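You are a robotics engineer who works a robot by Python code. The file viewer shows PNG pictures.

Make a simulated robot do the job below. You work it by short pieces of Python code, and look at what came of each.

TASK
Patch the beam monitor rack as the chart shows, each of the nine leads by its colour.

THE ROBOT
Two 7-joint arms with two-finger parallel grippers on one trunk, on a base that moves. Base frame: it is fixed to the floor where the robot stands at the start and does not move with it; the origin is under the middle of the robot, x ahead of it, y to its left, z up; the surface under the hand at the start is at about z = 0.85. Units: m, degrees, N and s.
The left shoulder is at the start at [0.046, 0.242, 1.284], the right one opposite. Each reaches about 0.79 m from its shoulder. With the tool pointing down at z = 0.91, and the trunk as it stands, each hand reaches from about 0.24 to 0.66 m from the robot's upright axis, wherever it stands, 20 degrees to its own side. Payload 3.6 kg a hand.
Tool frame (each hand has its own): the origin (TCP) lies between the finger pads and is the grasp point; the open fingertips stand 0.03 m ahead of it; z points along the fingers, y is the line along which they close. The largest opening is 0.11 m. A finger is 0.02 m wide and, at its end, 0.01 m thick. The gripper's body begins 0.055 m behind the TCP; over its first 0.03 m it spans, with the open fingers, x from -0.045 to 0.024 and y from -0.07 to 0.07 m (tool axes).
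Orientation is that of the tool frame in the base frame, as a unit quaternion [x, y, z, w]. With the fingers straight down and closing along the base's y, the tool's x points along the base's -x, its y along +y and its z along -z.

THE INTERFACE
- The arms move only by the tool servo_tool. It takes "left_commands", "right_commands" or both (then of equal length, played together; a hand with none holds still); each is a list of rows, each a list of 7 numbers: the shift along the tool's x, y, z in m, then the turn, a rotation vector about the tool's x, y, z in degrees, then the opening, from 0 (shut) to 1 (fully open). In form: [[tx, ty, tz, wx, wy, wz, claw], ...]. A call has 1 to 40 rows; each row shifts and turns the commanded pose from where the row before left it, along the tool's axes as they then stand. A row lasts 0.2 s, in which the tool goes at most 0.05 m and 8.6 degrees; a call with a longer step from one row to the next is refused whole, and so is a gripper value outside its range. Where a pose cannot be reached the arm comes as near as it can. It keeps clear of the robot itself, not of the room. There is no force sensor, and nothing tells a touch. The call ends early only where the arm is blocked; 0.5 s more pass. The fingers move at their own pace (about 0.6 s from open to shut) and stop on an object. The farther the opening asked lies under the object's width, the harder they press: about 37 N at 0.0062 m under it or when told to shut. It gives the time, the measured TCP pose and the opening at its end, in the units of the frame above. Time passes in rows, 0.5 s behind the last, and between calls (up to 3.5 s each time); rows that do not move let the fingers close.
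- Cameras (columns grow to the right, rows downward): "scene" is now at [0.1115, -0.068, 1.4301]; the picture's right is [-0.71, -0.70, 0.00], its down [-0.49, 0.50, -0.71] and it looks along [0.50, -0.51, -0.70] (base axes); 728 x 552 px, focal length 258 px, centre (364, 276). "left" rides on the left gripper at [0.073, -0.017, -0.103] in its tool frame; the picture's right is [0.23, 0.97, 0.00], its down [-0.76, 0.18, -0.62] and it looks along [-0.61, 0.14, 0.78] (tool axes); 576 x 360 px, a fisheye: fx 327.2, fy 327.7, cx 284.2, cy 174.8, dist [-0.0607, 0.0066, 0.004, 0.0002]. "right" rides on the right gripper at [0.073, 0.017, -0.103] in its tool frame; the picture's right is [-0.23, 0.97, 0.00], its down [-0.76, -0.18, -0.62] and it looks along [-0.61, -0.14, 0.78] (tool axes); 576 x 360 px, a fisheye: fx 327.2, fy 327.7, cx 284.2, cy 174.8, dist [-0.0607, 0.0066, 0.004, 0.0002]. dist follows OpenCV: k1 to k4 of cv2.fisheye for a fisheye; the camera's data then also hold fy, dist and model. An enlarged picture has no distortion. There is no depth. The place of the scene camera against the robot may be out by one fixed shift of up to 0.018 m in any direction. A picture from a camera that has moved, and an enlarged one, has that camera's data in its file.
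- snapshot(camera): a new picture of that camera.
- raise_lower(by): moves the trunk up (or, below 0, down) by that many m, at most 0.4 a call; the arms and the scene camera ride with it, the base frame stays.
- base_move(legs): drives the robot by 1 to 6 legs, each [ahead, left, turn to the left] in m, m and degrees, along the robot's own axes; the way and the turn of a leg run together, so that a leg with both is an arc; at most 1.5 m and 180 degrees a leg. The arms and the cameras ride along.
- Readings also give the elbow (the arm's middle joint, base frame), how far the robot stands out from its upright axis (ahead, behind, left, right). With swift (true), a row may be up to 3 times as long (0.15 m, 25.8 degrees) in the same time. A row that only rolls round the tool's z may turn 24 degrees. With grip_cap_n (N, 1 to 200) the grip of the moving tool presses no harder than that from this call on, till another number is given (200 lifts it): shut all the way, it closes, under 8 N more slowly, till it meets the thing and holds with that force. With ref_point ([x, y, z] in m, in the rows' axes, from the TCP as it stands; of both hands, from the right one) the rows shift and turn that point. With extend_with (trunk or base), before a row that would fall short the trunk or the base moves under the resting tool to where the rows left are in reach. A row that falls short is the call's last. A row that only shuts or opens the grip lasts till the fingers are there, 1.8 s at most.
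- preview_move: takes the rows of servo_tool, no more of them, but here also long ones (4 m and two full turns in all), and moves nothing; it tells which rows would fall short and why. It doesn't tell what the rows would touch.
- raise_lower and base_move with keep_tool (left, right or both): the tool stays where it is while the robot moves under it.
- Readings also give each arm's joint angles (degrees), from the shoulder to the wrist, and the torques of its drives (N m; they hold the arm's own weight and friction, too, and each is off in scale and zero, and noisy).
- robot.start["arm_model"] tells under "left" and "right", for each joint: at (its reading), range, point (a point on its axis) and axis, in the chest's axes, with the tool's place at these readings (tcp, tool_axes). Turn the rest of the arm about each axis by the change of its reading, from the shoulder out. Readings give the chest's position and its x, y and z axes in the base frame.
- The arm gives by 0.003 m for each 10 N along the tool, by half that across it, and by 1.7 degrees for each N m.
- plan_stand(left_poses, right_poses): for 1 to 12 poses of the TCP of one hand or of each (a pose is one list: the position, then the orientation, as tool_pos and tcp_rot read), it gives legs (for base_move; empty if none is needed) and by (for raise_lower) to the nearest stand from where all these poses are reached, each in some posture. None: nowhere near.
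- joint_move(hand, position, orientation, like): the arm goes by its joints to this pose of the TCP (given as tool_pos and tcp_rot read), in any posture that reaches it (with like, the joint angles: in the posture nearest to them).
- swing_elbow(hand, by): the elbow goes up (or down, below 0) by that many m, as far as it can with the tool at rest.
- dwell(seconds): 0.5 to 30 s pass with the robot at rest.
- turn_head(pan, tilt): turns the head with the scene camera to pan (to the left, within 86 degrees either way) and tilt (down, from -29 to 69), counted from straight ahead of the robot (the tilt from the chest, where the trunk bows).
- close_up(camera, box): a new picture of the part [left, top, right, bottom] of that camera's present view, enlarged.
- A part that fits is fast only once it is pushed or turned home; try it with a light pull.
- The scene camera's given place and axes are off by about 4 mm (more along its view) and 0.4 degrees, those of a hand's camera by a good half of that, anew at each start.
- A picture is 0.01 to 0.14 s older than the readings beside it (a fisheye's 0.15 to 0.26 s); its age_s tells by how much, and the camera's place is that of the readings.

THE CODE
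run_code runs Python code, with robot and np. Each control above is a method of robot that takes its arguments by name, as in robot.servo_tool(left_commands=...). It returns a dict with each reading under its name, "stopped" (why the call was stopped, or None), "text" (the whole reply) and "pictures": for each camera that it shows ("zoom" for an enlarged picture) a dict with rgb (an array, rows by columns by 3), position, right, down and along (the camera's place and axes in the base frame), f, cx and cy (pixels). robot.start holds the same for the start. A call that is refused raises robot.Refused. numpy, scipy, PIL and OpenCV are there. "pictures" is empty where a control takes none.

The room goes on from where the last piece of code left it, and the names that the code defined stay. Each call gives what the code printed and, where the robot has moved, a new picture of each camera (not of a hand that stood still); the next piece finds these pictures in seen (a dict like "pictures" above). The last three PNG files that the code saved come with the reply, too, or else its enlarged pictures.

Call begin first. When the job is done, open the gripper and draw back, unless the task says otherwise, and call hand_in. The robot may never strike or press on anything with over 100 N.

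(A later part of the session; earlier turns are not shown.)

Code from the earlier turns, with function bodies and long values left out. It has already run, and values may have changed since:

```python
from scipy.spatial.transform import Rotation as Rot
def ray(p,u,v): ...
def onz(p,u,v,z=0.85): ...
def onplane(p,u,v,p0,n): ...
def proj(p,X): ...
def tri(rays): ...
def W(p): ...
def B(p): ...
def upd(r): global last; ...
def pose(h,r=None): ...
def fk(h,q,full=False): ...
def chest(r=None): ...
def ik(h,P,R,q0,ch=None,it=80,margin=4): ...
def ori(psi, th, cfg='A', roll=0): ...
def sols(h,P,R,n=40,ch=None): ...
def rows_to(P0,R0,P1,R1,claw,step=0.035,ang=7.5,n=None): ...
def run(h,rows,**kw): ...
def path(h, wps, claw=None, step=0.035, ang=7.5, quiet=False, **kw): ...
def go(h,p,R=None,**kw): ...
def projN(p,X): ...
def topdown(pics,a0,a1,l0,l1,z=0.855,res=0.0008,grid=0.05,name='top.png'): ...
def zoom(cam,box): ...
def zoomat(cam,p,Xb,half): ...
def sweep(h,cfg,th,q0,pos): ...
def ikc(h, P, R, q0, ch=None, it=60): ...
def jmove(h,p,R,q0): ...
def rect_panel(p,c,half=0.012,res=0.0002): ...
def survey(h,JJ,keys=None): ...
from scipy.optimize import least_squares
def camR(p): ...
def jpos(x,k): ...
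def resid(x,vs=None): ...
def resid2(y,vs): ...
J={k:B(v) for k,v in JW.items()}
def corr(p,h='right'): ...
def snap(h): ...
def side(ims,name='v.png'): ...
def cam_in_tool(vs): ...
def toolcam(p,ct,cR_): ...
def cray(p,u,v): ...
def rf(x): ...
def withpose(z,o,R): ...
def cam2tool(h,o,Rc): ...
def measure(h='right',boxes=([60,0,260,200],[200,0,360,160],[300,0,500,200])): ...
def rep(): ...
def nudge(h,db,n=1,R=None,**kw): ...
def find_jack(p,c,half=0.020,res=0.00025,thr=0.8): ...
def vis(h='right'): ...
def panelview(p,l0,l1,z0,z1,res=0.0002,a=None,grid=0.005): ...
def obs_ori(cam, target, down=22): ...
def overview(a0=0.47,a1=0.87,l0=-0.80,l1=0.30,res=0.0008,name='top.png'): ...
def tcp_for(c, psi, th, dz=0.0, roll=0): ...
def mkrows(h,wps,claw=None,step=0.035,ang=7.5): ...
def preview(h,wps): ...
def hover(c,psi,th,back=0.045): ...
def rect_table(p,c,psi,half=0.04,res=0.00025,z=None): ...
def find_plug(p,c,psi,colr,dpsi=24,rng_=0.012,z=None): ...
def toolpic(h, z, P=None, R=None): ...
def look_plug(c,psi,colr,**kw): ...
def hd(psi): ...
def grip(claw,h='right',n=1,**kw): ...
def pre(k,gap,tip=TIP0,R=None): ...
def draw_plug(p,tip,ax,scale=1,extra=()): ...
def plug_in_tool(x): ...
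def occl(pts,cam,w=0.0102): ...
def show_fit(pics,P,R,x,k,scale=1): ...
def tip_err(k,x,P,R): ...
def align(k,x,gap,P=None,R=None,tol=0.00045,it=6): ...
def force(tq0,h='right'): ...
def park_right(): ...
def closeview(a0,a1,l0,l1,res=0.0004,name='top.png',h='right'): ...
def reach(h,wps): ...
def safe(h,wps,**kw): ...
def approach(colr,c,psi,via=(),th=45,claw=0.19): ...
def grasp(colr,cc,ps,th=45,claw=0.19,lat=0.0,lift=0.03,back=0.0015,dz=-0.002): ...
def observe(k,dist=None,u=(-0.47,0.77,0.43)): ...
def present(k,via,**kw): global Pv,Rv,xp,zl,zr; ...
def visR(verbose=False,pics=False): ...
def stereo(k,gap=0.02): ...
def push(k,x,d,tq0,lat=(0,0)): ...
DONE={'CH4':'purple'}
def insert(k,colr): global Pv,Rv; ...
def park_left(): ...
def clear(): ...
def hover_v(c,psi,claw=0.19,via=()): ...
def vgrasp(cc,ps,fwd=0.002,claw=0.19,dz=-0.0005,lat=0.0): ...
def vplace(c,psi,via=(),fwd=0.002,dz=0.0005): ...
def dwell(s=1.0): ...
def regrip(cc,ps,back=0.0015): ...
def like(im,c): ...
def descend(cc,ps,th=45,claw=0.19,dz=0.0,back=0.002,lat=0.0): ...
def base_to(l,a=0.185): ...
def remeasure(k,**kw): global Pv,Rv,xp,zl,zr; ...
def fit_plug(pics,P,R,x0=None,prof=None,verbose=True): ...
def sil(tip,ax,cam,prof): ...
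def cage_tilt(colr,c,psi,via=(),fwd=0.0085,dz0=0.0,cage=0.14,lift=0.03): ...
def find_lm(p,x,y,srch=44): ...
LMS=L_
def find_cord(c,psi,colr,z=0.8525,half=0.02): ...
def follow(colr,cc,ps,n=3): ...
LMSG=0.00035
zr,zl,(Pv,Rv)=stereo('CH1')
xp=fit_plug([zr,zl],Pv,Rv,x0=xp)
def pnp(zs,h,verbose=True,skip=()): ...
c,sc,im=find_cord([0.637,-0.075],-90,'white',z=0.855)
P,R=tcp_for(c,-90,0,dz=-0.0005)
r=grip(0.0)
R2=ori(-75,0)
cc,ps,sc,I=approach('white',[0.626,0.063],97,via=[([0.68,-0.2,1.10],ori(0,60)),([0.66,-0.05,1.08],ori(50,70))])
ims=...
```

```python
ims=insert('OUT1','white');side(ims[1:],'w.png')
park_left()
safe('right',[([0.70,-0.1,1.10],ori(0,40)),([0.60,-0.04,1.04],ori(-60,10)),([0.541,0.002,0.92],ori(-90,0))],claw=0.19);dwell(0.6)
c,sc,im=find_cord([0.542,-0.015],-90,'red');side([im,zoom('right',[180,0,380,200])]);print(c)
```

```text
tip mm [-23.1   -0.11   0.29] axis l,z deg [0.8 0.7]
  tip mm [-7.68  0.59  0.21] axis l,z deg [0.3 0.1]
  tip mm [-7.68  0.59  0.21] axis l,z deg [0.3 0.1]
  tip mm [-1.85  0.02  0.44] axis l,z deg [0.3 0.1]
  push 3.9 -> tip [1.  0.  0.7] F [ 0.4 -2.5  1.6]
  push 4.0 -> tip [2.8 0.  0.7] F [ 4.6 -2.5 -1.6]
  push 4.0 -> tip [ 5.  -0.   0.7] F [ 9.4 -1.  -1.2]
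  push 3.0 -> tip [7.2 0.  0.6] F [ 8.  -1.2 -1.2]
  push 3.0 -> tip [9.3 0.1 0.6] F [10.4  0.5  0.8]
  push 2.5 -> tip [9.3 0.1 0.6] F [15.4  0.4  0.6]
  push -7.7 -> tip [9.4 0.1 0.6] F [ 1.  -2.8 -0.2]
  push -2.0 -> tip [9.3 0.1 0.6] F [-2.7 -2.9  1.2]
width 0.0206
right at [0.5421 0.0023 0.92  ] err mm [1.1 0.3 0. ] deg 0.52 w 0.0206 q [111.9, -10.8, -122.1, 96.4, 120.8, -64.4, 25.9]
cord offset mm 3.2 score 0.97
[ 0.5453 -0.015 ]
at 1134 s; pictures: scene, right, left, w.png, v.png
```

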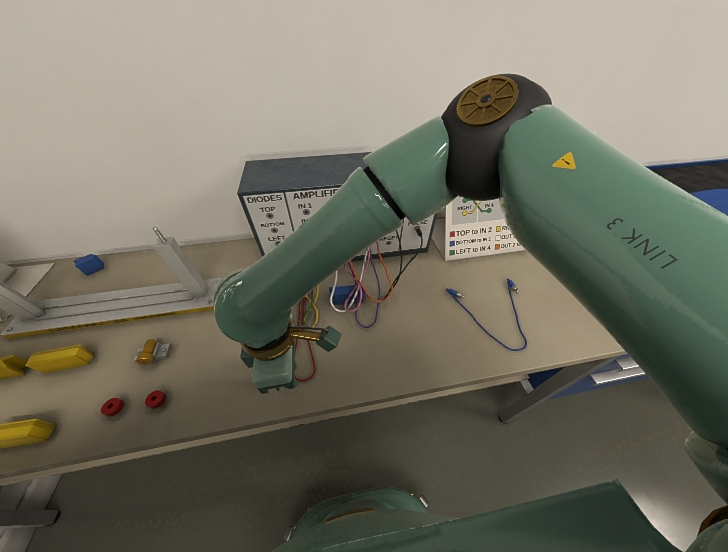

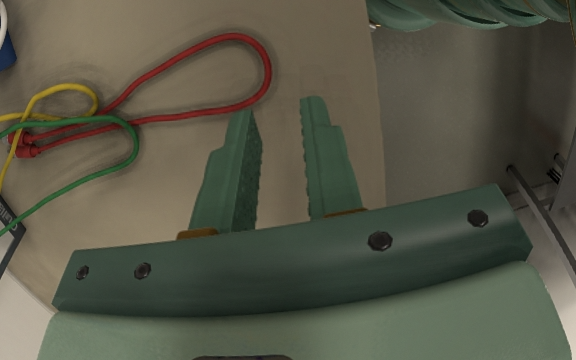

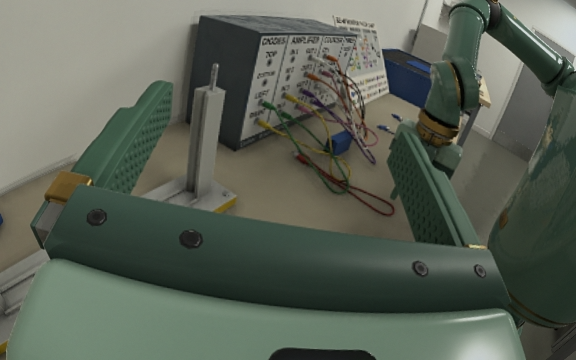

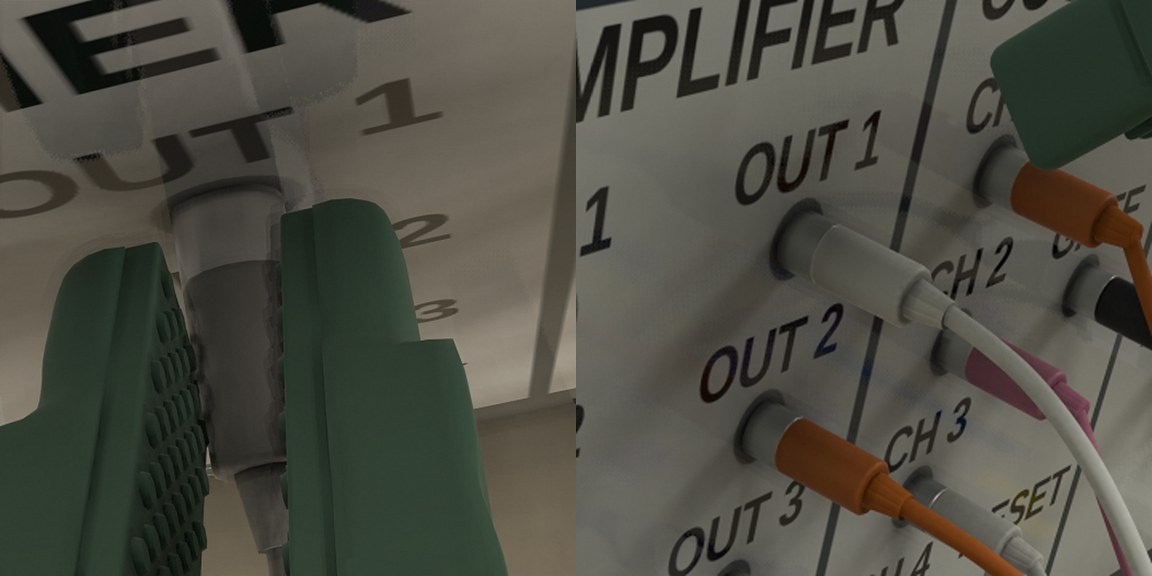

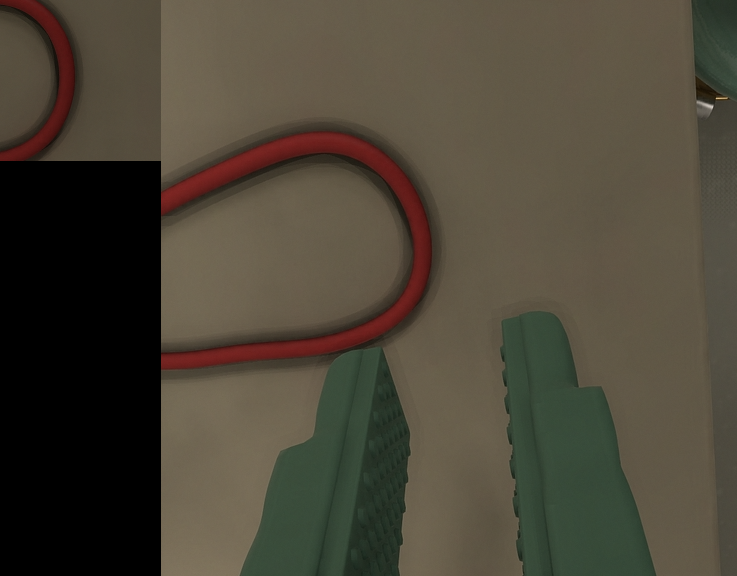

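```python
import inspect
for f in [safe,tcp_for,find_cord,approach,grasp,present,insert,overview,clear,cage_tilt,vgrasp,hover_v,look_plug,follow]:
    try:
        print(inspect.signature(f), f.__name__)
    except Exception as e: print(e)
print(c, pose('right'))
r=robot.snapshot(camera='right')
from PIL import Image
Image.fromarray(r['pictures']['right']['rgb']).save('r.png')
r=robot.snapshot(camera='scene')
Image.fromarray(r['pictures']['scene']['rgb']).save('s.png')
```

```text
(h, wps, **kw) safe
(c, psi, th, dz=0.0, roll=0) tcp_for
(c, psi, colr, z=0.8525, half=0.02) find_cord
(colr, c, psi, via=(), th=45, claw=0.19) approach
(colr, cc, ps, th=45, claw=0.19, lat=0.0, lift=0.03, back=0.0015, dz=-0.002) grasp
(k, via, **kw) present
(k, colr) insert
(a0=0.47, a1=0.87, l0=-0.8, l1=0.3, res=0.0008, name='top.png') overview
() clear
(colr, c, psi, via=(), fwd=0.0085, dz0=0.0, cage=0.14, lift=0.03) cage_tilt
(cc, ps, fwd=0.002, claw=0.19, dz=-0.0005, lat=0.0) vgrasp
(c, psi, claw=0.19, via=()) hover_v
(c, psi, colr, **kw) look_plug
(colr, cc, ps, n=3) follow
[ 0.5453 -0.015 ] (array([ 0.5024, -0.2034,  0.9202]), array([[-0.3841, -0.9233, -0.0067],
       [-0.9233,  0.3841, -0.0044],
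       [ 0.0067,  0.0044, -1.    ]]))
at 1134 s; pictures: r.png, s.png
```

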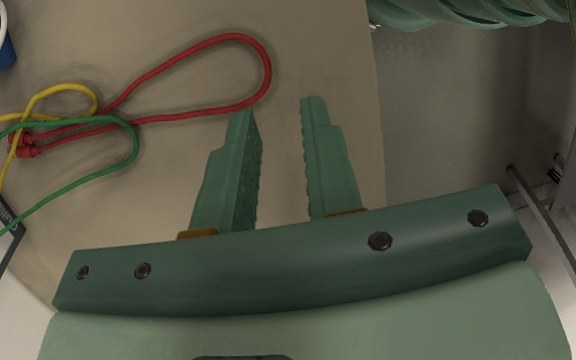

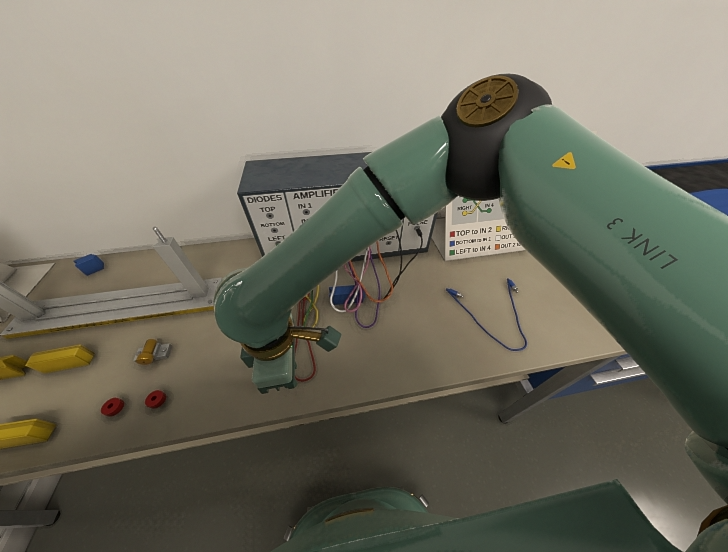

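```python
p=toolpic('right',snap('right'))
im,g=rect_table(p,[0.62,-0.01],0,half=0.14,z=0.8525)
print(im.shape,g[:3])
Image.fromarray(np.uint8(im)).resize((840,840)).save('t.png')
```

```text
(1121, 1121, 3) [-0.14   -0.1398 -0.1395]
at 1134 s; pictures: t.png
```

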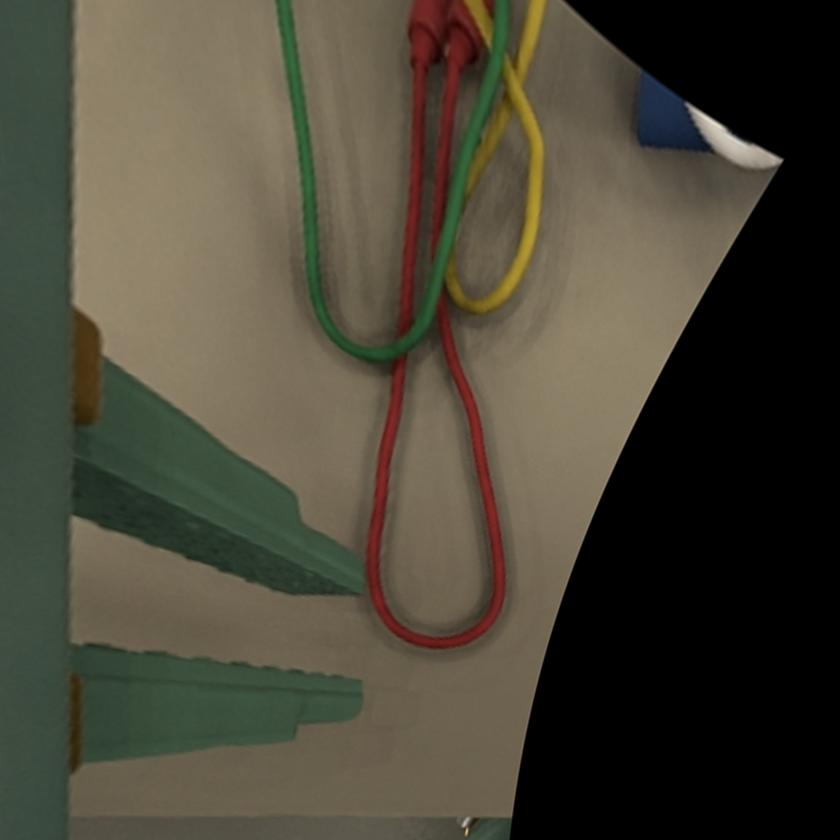

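```python
c=np.array([0.58,-0.0357])
for psi in (0,-180):
    try:
        w=[tcp_for(c,psi,0,dz=0.06),tcp_for(c,psi,0,dz=0.0),tcp_for([0.51,-0.07],psi,0,dz=0.02),tcp_for([0.51,-0.2],psi,0,dz=0.02),tcp_for([0.55,-0.36],psi,0,dz=0.02)]
        reach('right',w);print(psi,'ok')
    except Exception as e: print(psi,e)
```

```text
0 ok
-180 ok
at 1134 s; pictures: scene
```

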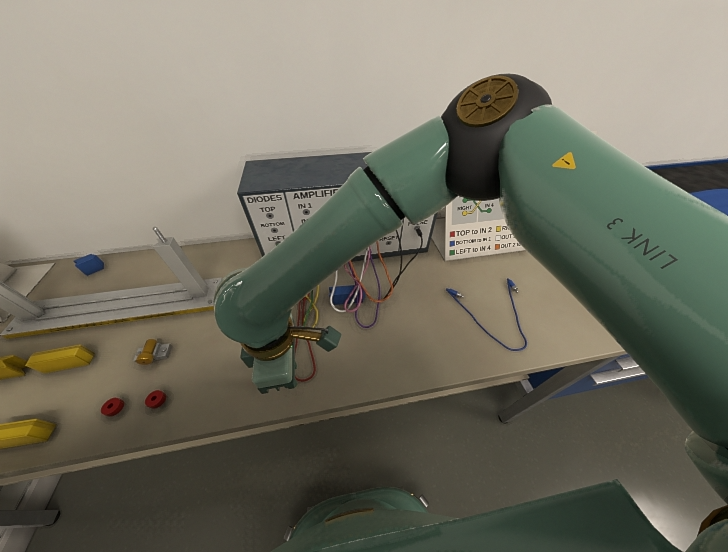

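```python
psi=-180
hover_v(c,psi,claw=0.19)
dwell(0.6)
c2,sc,im=find_cord(c,psi,'red')
print(c2)
Image.fromarray(np.uint8(im)).resize((400,400)).save('t.png')
```

```text
right at [ 0.593  -0.0355  0.9146] err mm [ 1.   0.2 -0.9] deg 0.42 w 0.0206 q [112.6, -6.6, -129.0, 92.7, 123.9, -58.5, 101.7]
cord offset mm -2.5 score 0.92
[ 0.58   -0.0332]
at 1138 s; pictures: scene, right, t.png
```

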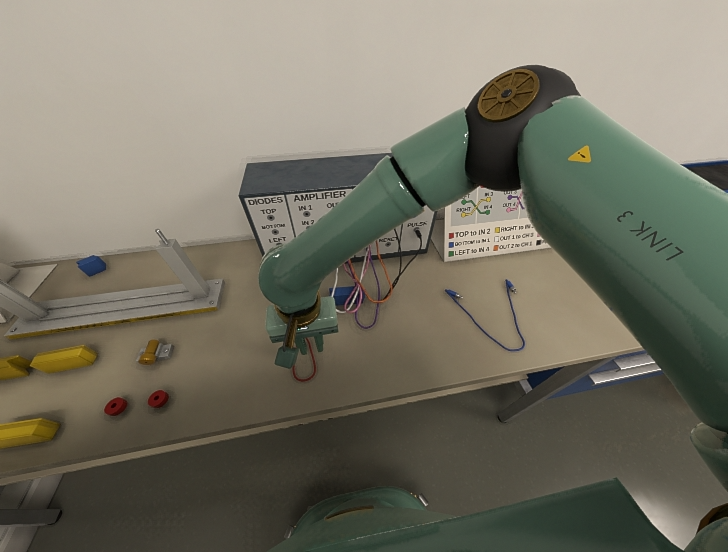

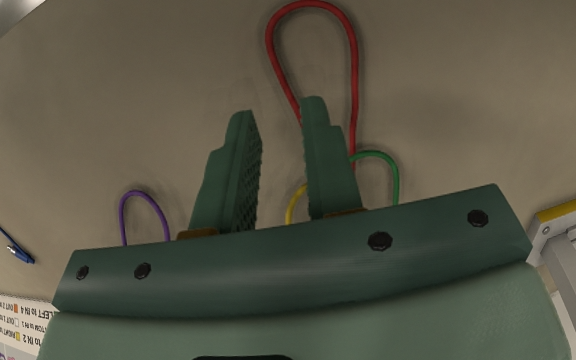

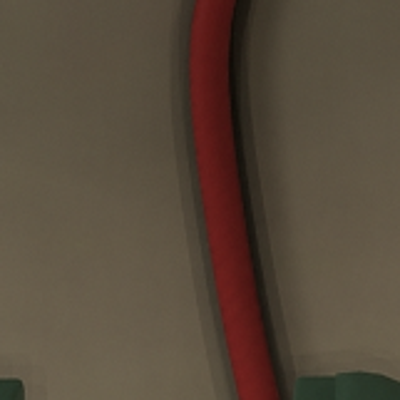

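```python
c=c2
P,R=tcp_for(c,psi,0,dz=-0.001)
safe('right',[(P+[0,0,0.016],R)],quiet=True);safe('right',[(P,R)],step=0.006)
dwell(0.4);r=grip(0.0)
if 0.001<r['right_width']<0.005:
    safe('right',[tcp_for(c+[-0.01,0],psi,0,dz=0.015),tcp_for([0.51,-0.06],psi,0,dz=0.02)],step=0.008)
    dwell(0.5)
```

```text
right at [ 0.5802 -0.0333  0.8792] err mm [ 0.2 -0.1 -0.3] deg 0.22 w 0.0206 q [105.1, -5.9, -127.0, 91.8, 115.5, -61.2, 107.8]
width 0.0026
right at [ 0.5099 -0.0595  0.9027] err mm [-0.1  0.5  2.2] deg 0.37 w 0.0026 q [111.2, -3.6, -127.6, 111.4, 106.4, -57.5, 124.1]
at 1145 s; pictures: scene, right
```

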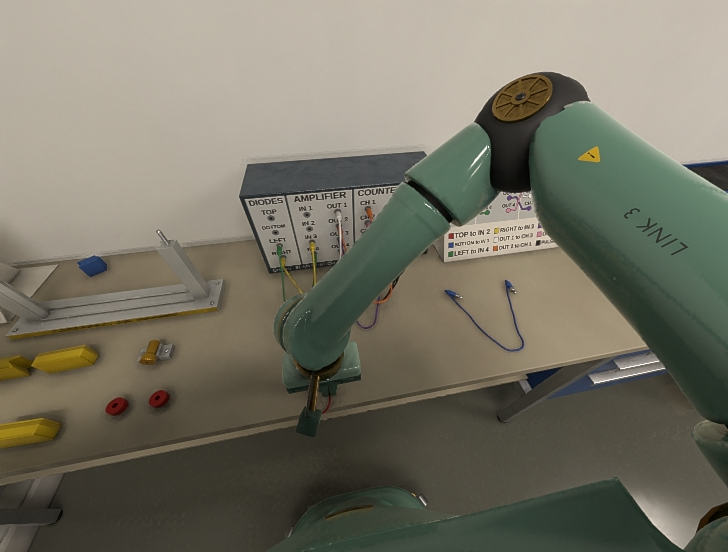

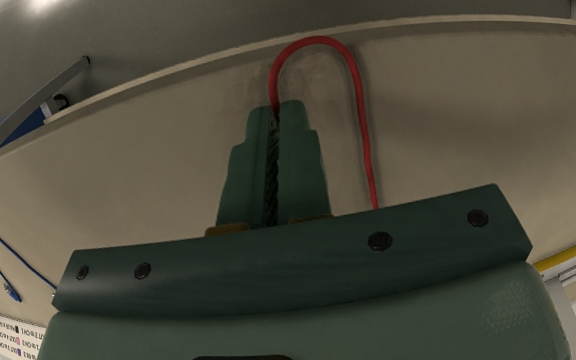

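```python
safe('right',[tcp_for([0.53,-0.13],psi,0,dz=0.02),tcp_for([0.55,-0.22],psi,0,dz=0.02),tcp_for([0.57,-0.32],psi,0,dz=0.02)],step=0.01)
dwell(0.6)
im=overview(l0=-0.6,l1=0.15,res=0.0007)
```

```text
right at [ 0.57   -0.3214  0.8985] err mm [ 0.  -1.4 -2. ] deg 0.32 w 0.0026 q [104.2, 51.9, -126.0, 121.1, 97.9, -72.9, 90.7]
at 1152 s; pictures: scene, right, top.png
```

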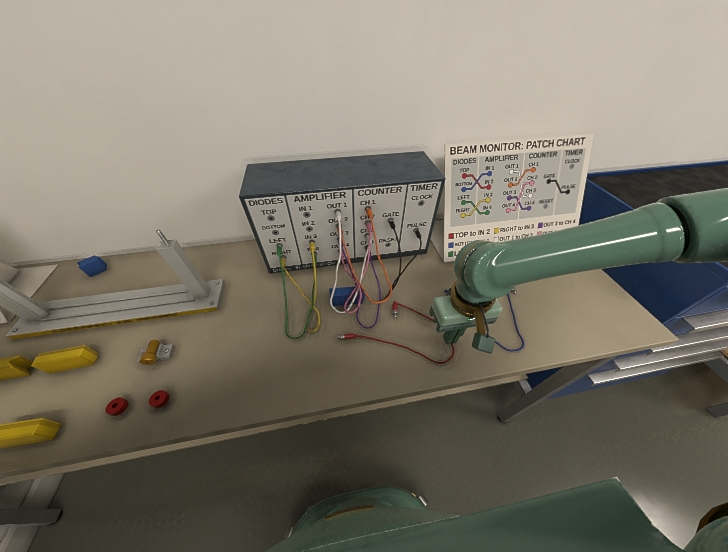

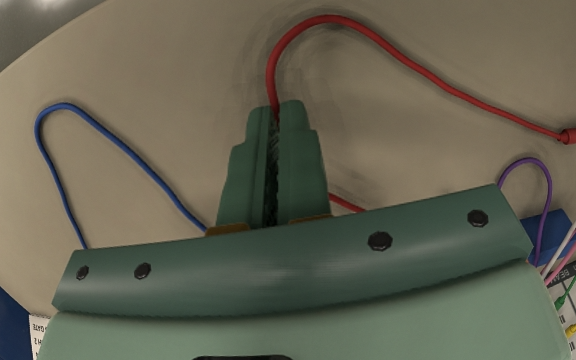

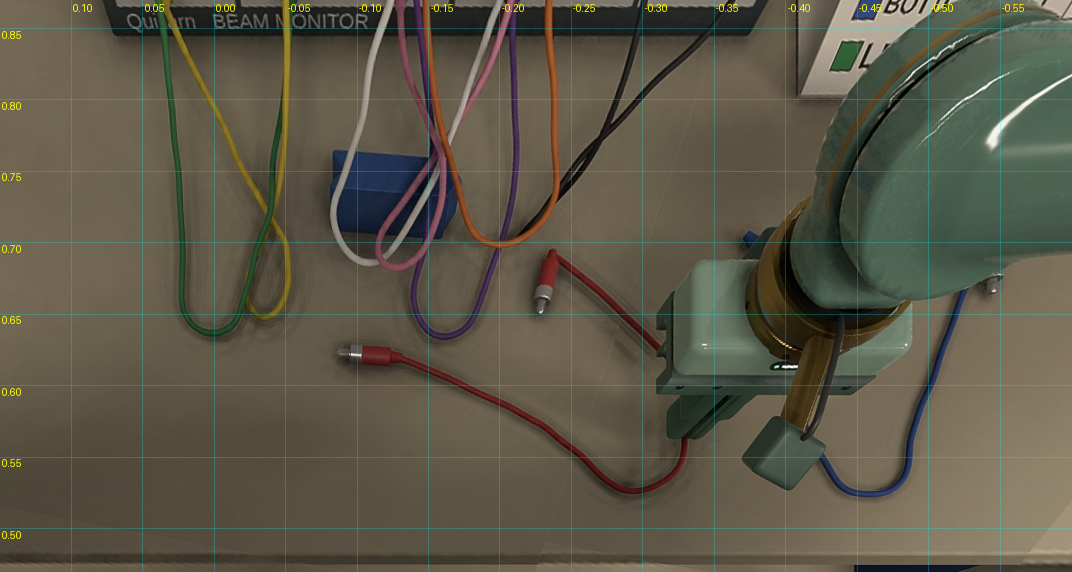

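```python
safe('right',[tcp_for([0.55,-0.35],psi,0,dz=0.02),tcp_for([0.535,-0.385],psi-25,0,dz=0.02)],step=0.008,ang=4)
dwell(0.6)
im=overview(l0=-0.6,l1=0.15,res=0.0007)
```

```text
right at [ 0.534  -0.3846  0.9016] err mm [-1.   0.4  1.1] deg 0.37 w 0.0026 q [101.1, 69.0, -122.6, 127.5, 94.8, -78.4, 108.4]
at 1156 s; pictures: scene, right, top.png
```

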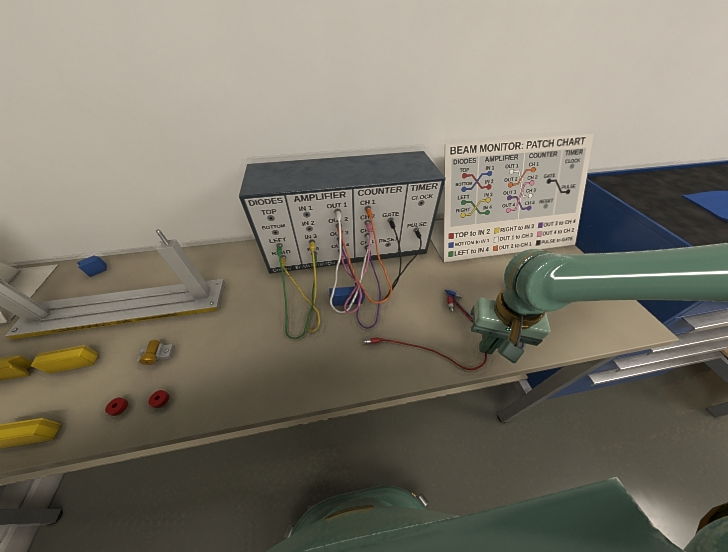

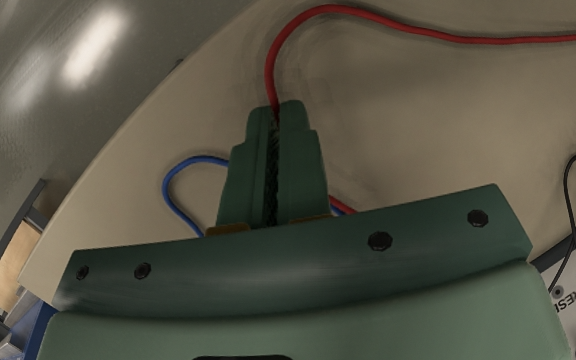

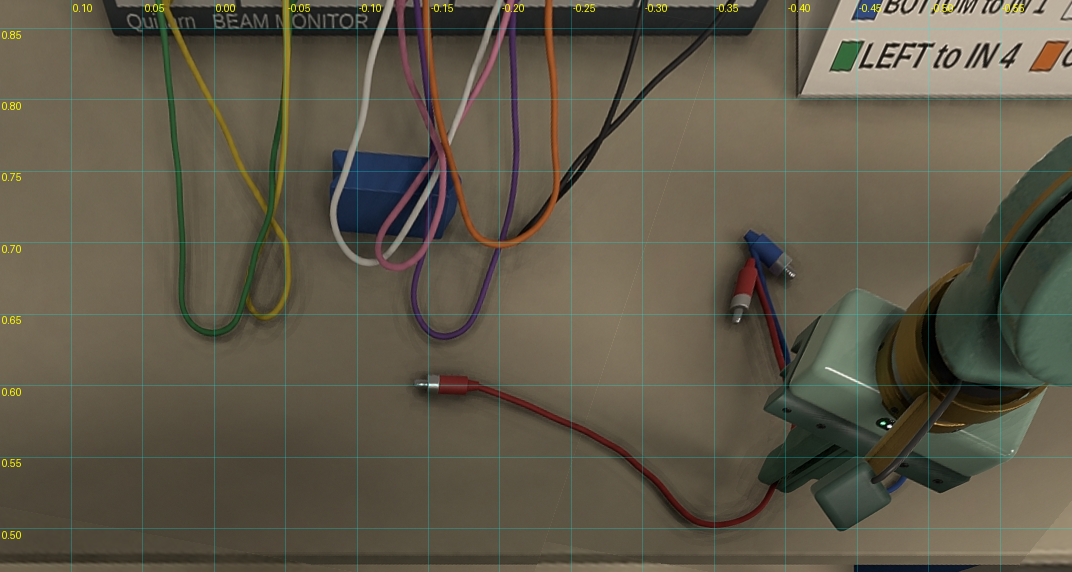

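```python
safe('right',[tcp_for([0.535,-0.38],psi+5,0,dz=0.02),tcp_for([0.535,-0.378],psi+5,0,dz=0.001)],step=0.006,ang=4)
grip(0.12)
P,R=pose('right');Pb=B(P)
safe('right',[(Pb+[0,0,0.06],R),([0.58,-0.40,1.0],ori(-135,0)),([0.60,-0.42,1.03],ori(-90,0)),([0.62,-0.42,1.06],ori(-45,20)),([0.66,-0.42,1.10],ori(0,45))])
clear()
im=overview(l0=-0.6,l1=0.15,res=0.0007)
```

```text
right at [ 0.535  -0.3777  0.8818] err mm [0.  0.3 0.3] deg 0.30 w 0.0026 q [96.4, 66.6, -121.1, 125.5, 91.8, -76.3, 78.9]
width 0.0126
right at [ 0.6607 -0.4196  1.0993] err mm [ 0.7  0.4 -0.7] deg 0.29 w 0.0126 q [101.8, 81.5, -92.5, 132.2, 76.5, -75.9, -100.3]
at 1170 s; pictures: scene, right, left, top.png
```

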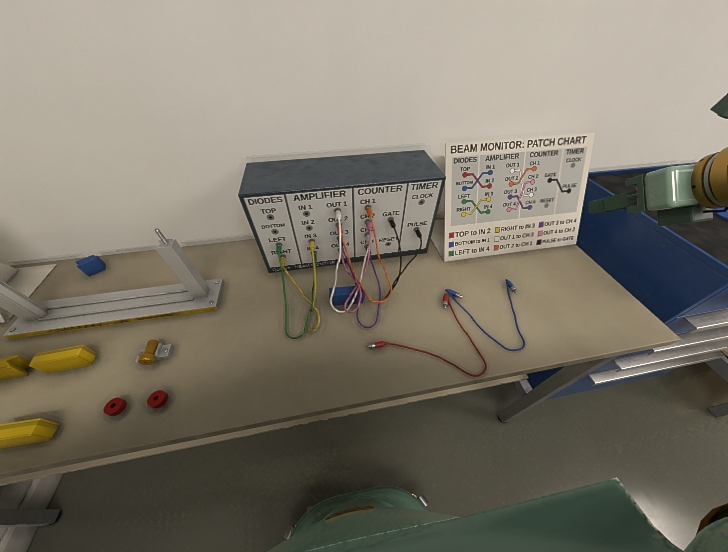

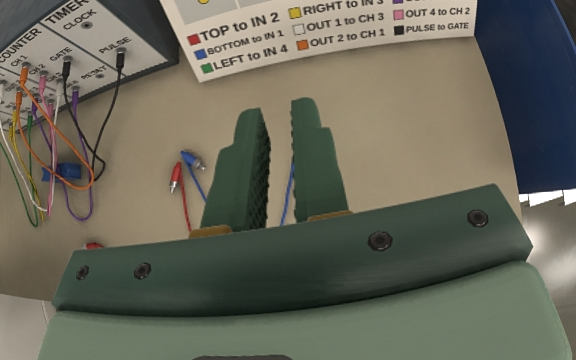

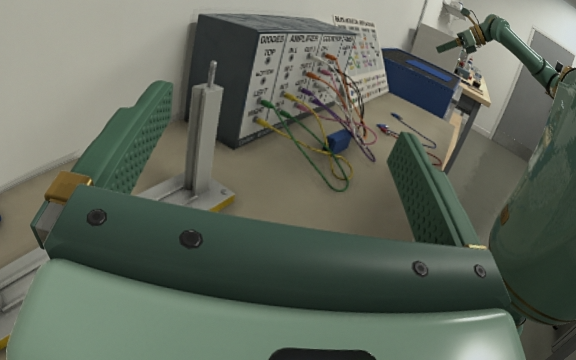

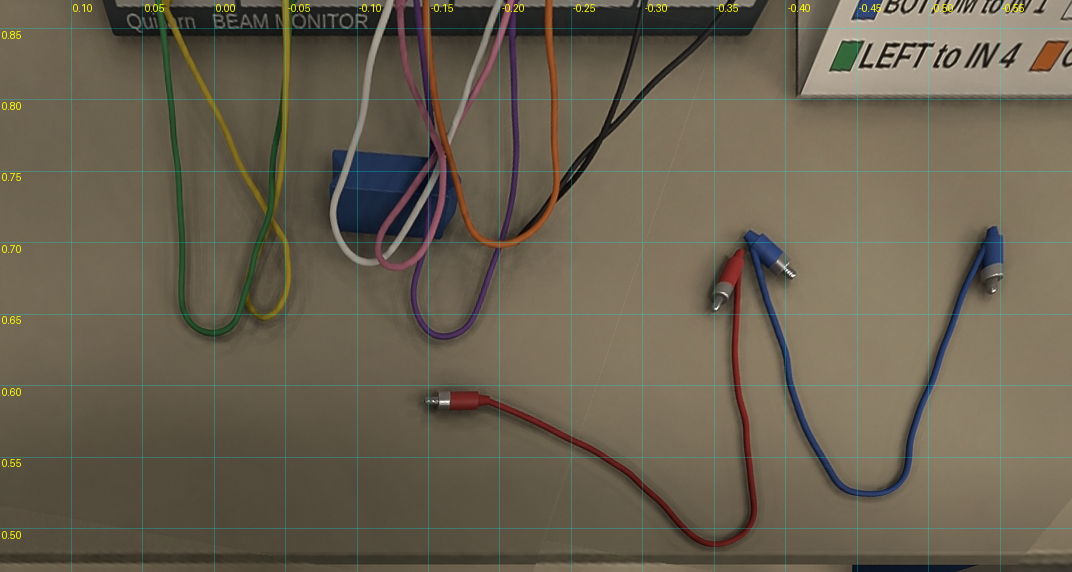

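```python
via=[([0.69,-0.36,1.06],ori(0,62)),([0.68,-0.36,1.03],ori(45,70))]
cc,ps,sc,I=approach('red',[0.589,-0.170],90,via=via)
Image.fromarray(np.uint8(I)).save('t.png') if isinstance(I,np.ndarray) else I.save('t.png')
```

```text
right at [ 0.5892 -0.2159  0.9106] err mm [0.2 0.2 0.1] deg 0.32 w 0.0209 q [101.0, 51.5, -129.3, 112.8, -56.1, 26.5, -77.6]
red centre [ 0.5907 -0.174 ] heading 91.0 score 0.88
at 1175 s; pictures: scene, right, left, t.png
```

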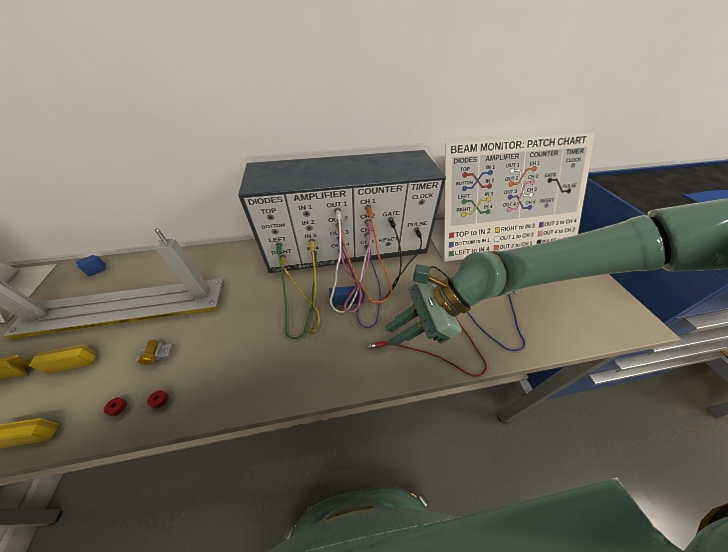

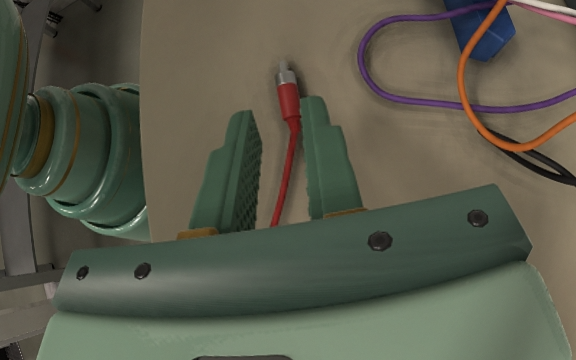

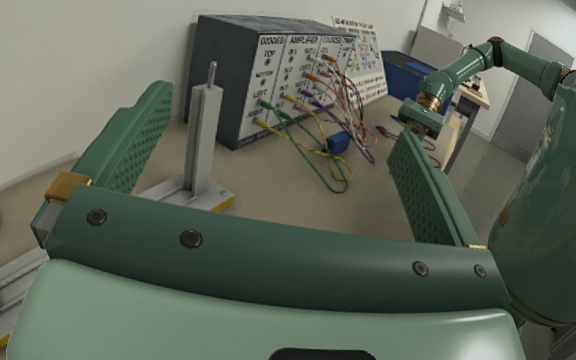

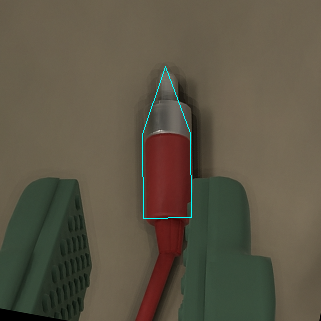

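```python
z0,z1=grasp('red',cc,ps,lift=0.04)
side([z0,z1])
```

```text
right at [ 0.5902 -0.1907  0.8788] err mm [-0.8 -0.9  2.2] deg 0.15 w 0.0208 q [94.8, 45.6, -127.6, 108.6, -55.9, 22.5, -76.7]
width 0.0107
at 1180 s; pictures: scene, right, v.png
```

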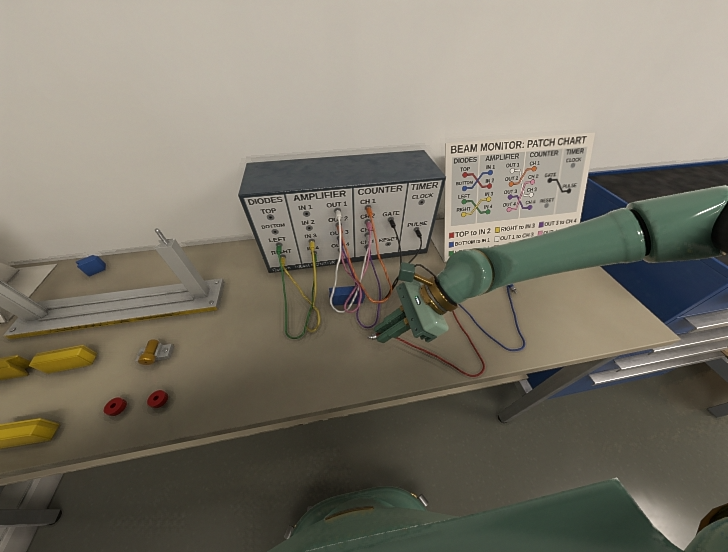

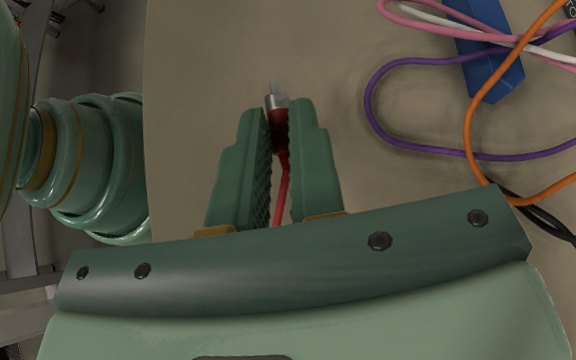

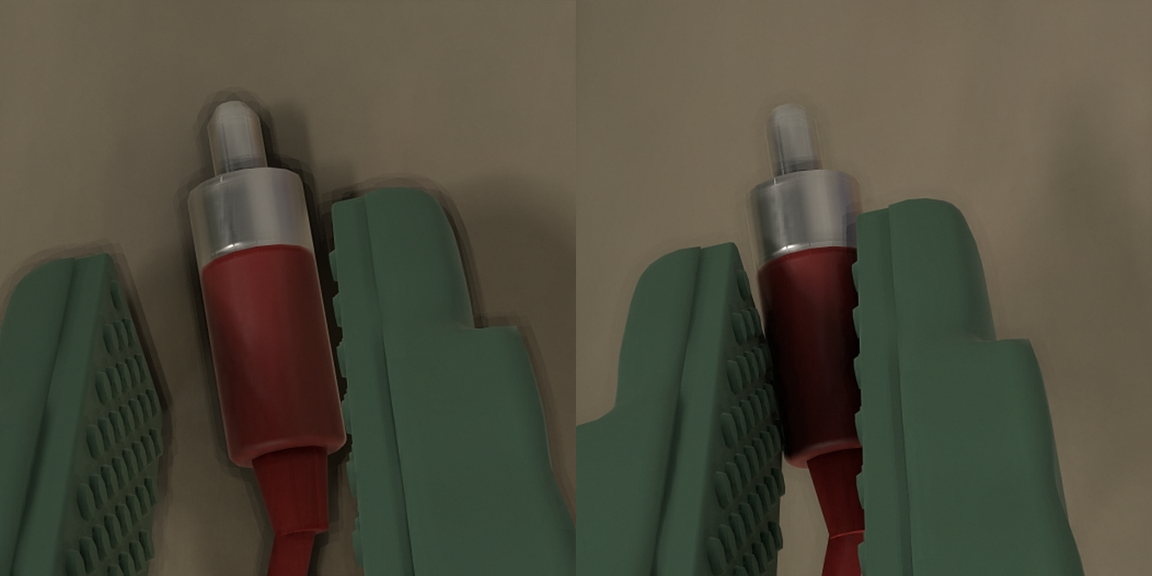

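```python
via=[([0.62,-0.22,1.0],ori(85,55)),([0.68,-0.27,1.05],ori(45,70)),([0.69,-0.25,1.07],ori(0,62)),([0.72,-0.16,1.06],ori(0,48))]
try:
    reach('right',via+[pre('IN2',0.05)]);print('ok')
except Exception as e: print(e,list(J))
```

```text
ok
at 1180 s; pictures: scene
```

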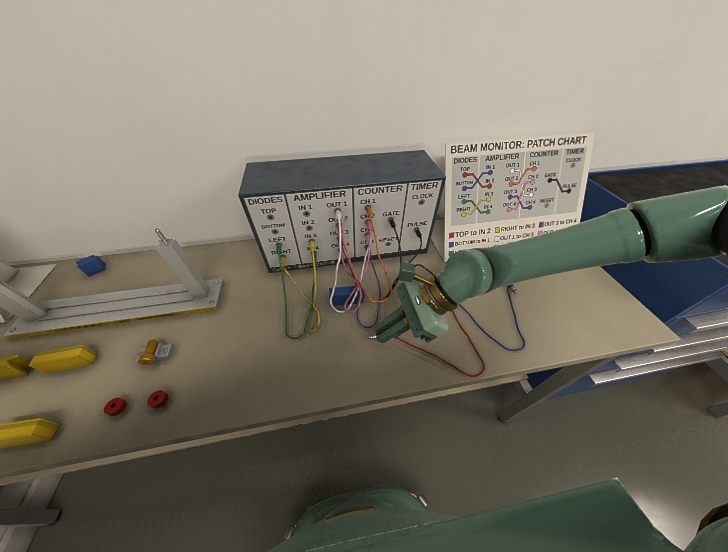

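```python
safe('right',via,step=0.015,ang=5);dwell(0.6)
```

```text
right at [ 0.7205 -0.1574  1.0604] err mm [0.5 2.6 0.4] deg 0.40 w 0.0107 q [112.3, 25.1, -111.6, 116.2, 72.7, -89.5, -51.0]
at 1188 s; pictures: scene, right
```

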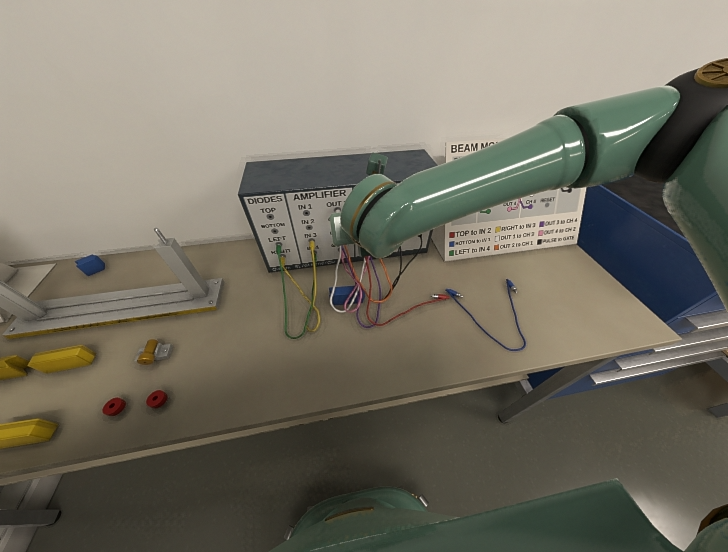

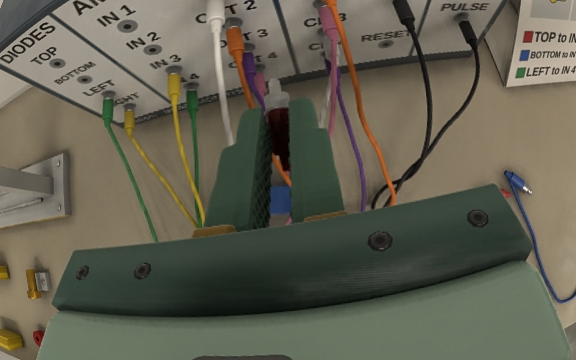

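```python
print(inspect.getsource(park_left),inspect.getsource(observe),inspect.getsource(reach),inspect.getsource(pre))
print(B(pose('left')[0]))
sw=[([0.66,-0.15,1.10],ori(0,58)),([0.61,-0.08,1.12],ori(20,66)),([0.60,0.06,1.16],ori(40,70)),([0.60,0.18,1.22],ori(50,72))]
bk=[([0.64,0.14,1.14],ori(35,66)),([0.70,0.04,1.08],ori(10,55)),([0.74,-0.04,1.04],ori(0,45))]
try:
    reach('right',sw+bk+[pre('IN2',0.05)]);print('ok')
except Exception as e: print(e)
```

```text
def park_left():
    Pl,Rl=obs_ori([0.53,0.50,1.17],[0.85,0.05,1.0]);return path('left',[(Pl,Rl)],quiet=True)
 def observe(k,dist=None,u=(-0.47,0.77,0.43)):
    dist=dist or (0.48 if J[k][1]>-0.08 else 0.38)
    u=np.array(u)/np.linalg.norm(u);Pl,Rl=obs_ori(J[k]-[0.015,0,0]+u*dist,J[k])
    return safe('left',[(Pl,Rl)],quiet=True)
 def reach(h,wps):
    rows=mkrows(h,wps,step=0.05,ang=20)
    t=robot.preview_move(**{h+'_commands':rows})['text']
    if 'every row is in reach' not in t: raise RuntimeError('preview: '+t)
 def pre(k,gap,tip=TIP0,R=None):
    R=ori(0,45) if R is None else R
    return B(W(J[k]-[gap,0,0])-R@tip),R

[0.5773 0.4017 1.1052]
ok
at 1188 s; pictures: scene
```

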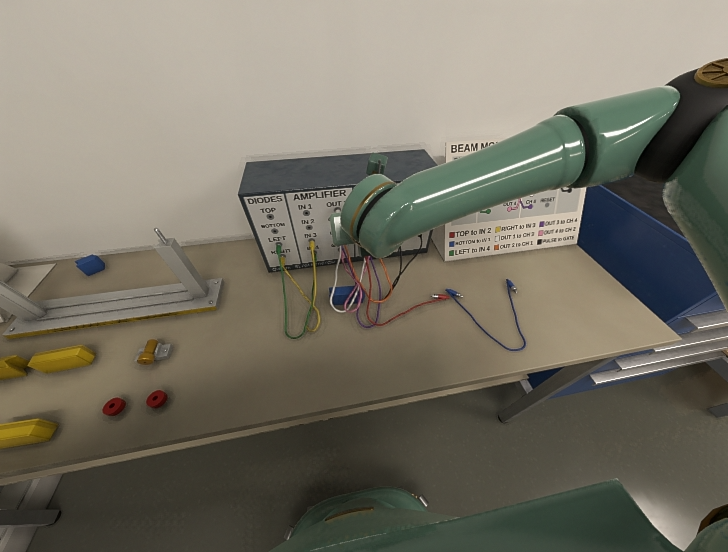

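```python
safe('right',sw[:2]+[([0.585,0.0,1.12],ori(35,70))],step=0.012,ang=4);dwell(0.6)
im=overview(l0=-0.6,l1=0.15,res=0.0007)
```

```text
right at [ 0.5841 -0.0022  1.1196] err mm [-0.9 -2.2 -0.4] deg 0.24 w 0.0107 q [113.9, 10.2, -108.9, 135.0, 46.5, -94.4, -41.2]
at 1194 s; pictures: scene, right, top.png
```

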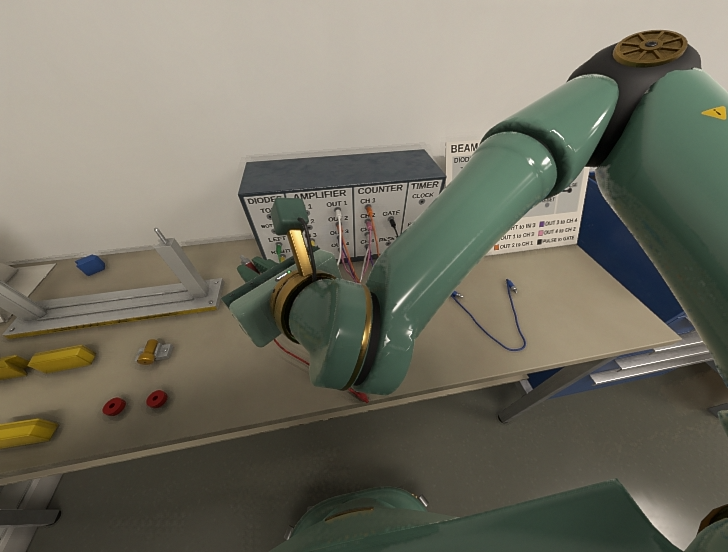

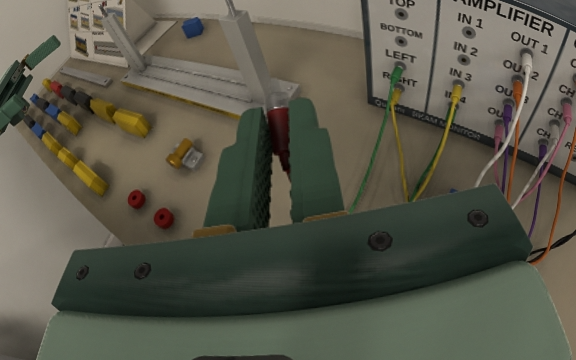

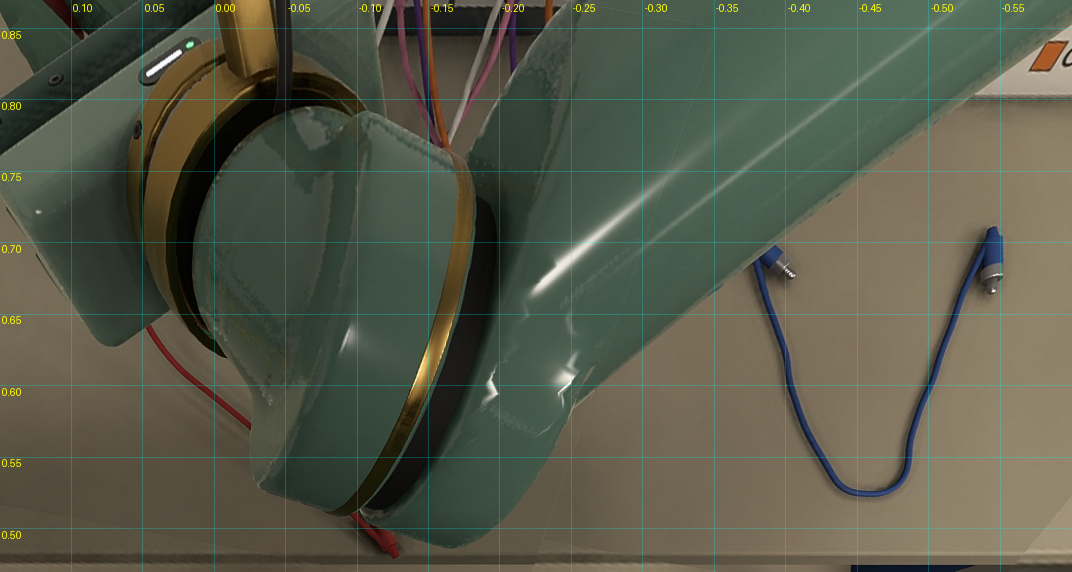

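```python
w=[([0.66,0.06,1.12],ori(35,66)),([0.72,0.11,1.14],ori(35,62))]
safe('right',w,step=0.01,ang=4);dwell(0.6)
im=overview(l0=-0.45,l1=0.3,res=0.0007)
Image.fromarray(snap('left')['rgb']).save('l.png')
```

```text
right at [0.7201 0.1112 1.14  ] err mm [0.1 1.2 0. ] deg 0.47 w 0.0107 q [116.7, -5.4, -107.4, 89.1, 57.7, -56.9, -74.4]
at 1200 s; pictures: scene, right, top.png, l.png
```

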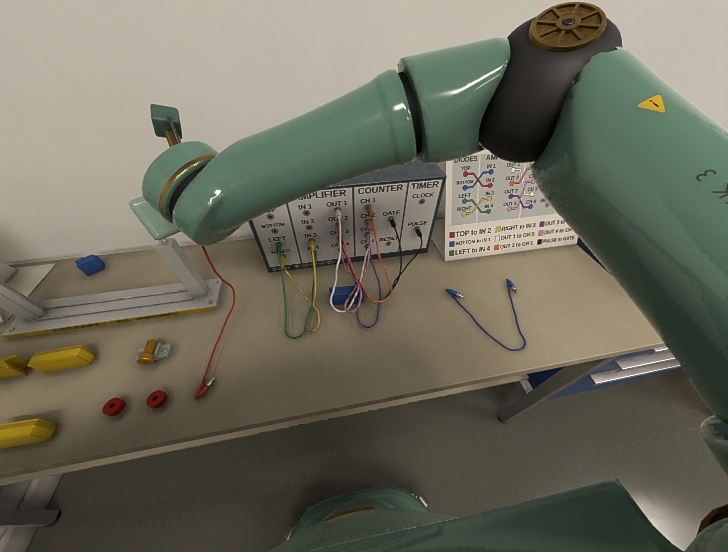

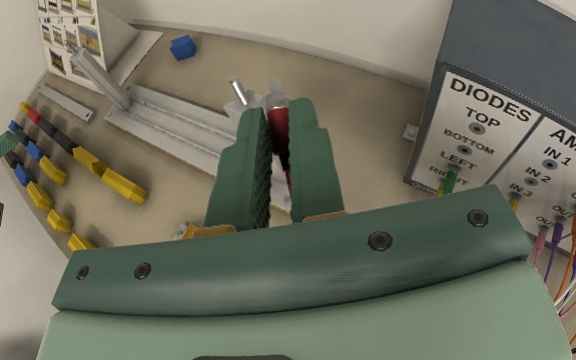

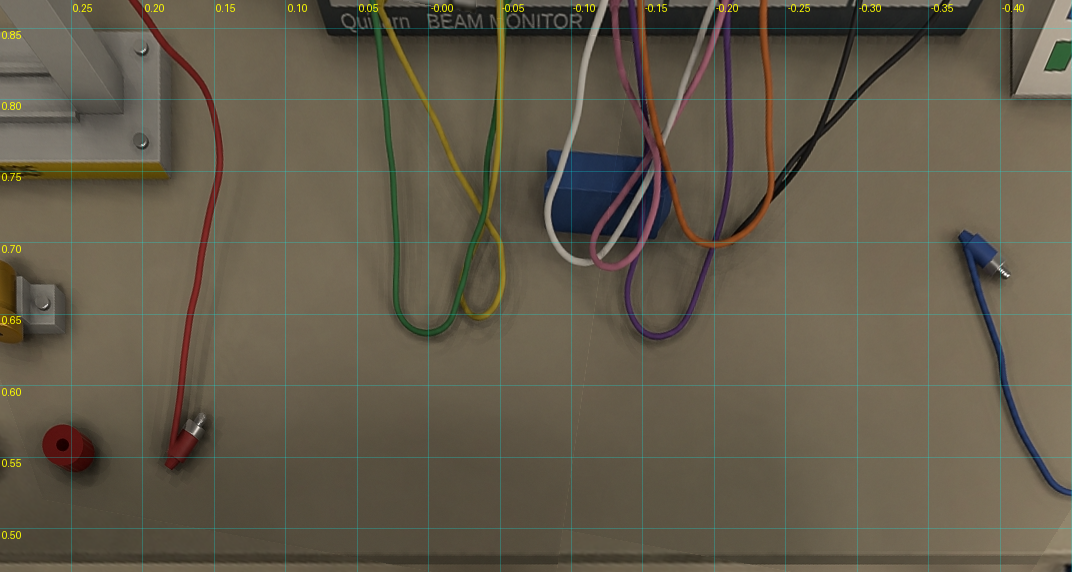

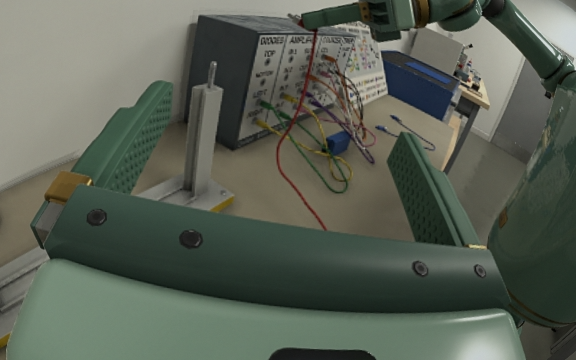

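```python
w=[([0.73,0.04,1.12],ori(20,56)),([0.745,-0.04,1.07],ori(0,45))]
safe('right',w,step=0.01,ang=4)
ims=present('IN2',[],u=(-0.46,0.76,0.46))
side(ims) if not isinstance(ims,Image.Image) else None
```

```text
right at [ 0.7463 -0.0406  1.0708] err mm [ 1.3 -0.6  0.8] deg 0.66 w 0.0107 q [116.7, 1.2, -115.4, 93.1, 83.8, -80.5, -54.4]
right at [ 0.7836 -0.0571  1.0087] err mm [-0.6 -1.   2.4] deg 0.20 w 0.0107 q [108.1, 1.3, -119.5, 84.6, 74.6, -72.3, -58.7]
right pnp ['TOP', 'BOTTOM', 'IN1', 'IN2'] + 10 lm; rms 0.43 max 0.9 shift [-2.3  0.7 -0.5]
left pnp ['TOP', 'BOTTOM', 'IN1', 'IN2'] + 21 lm; rms 0.49 max 2.8 shift [-1.5  2.8  0.3]
plug in hand: along 0.63 lat -0.10 up -1.60 mm, pitch 1.1 yaw -0.2 deg [0.62 0.48]
(array([-0.0234, -0.0001,  0.0017]), array([0.9999, 0.0018, 0.0157]))
at 1208 s; pictures: scene, right, left, v.png
```

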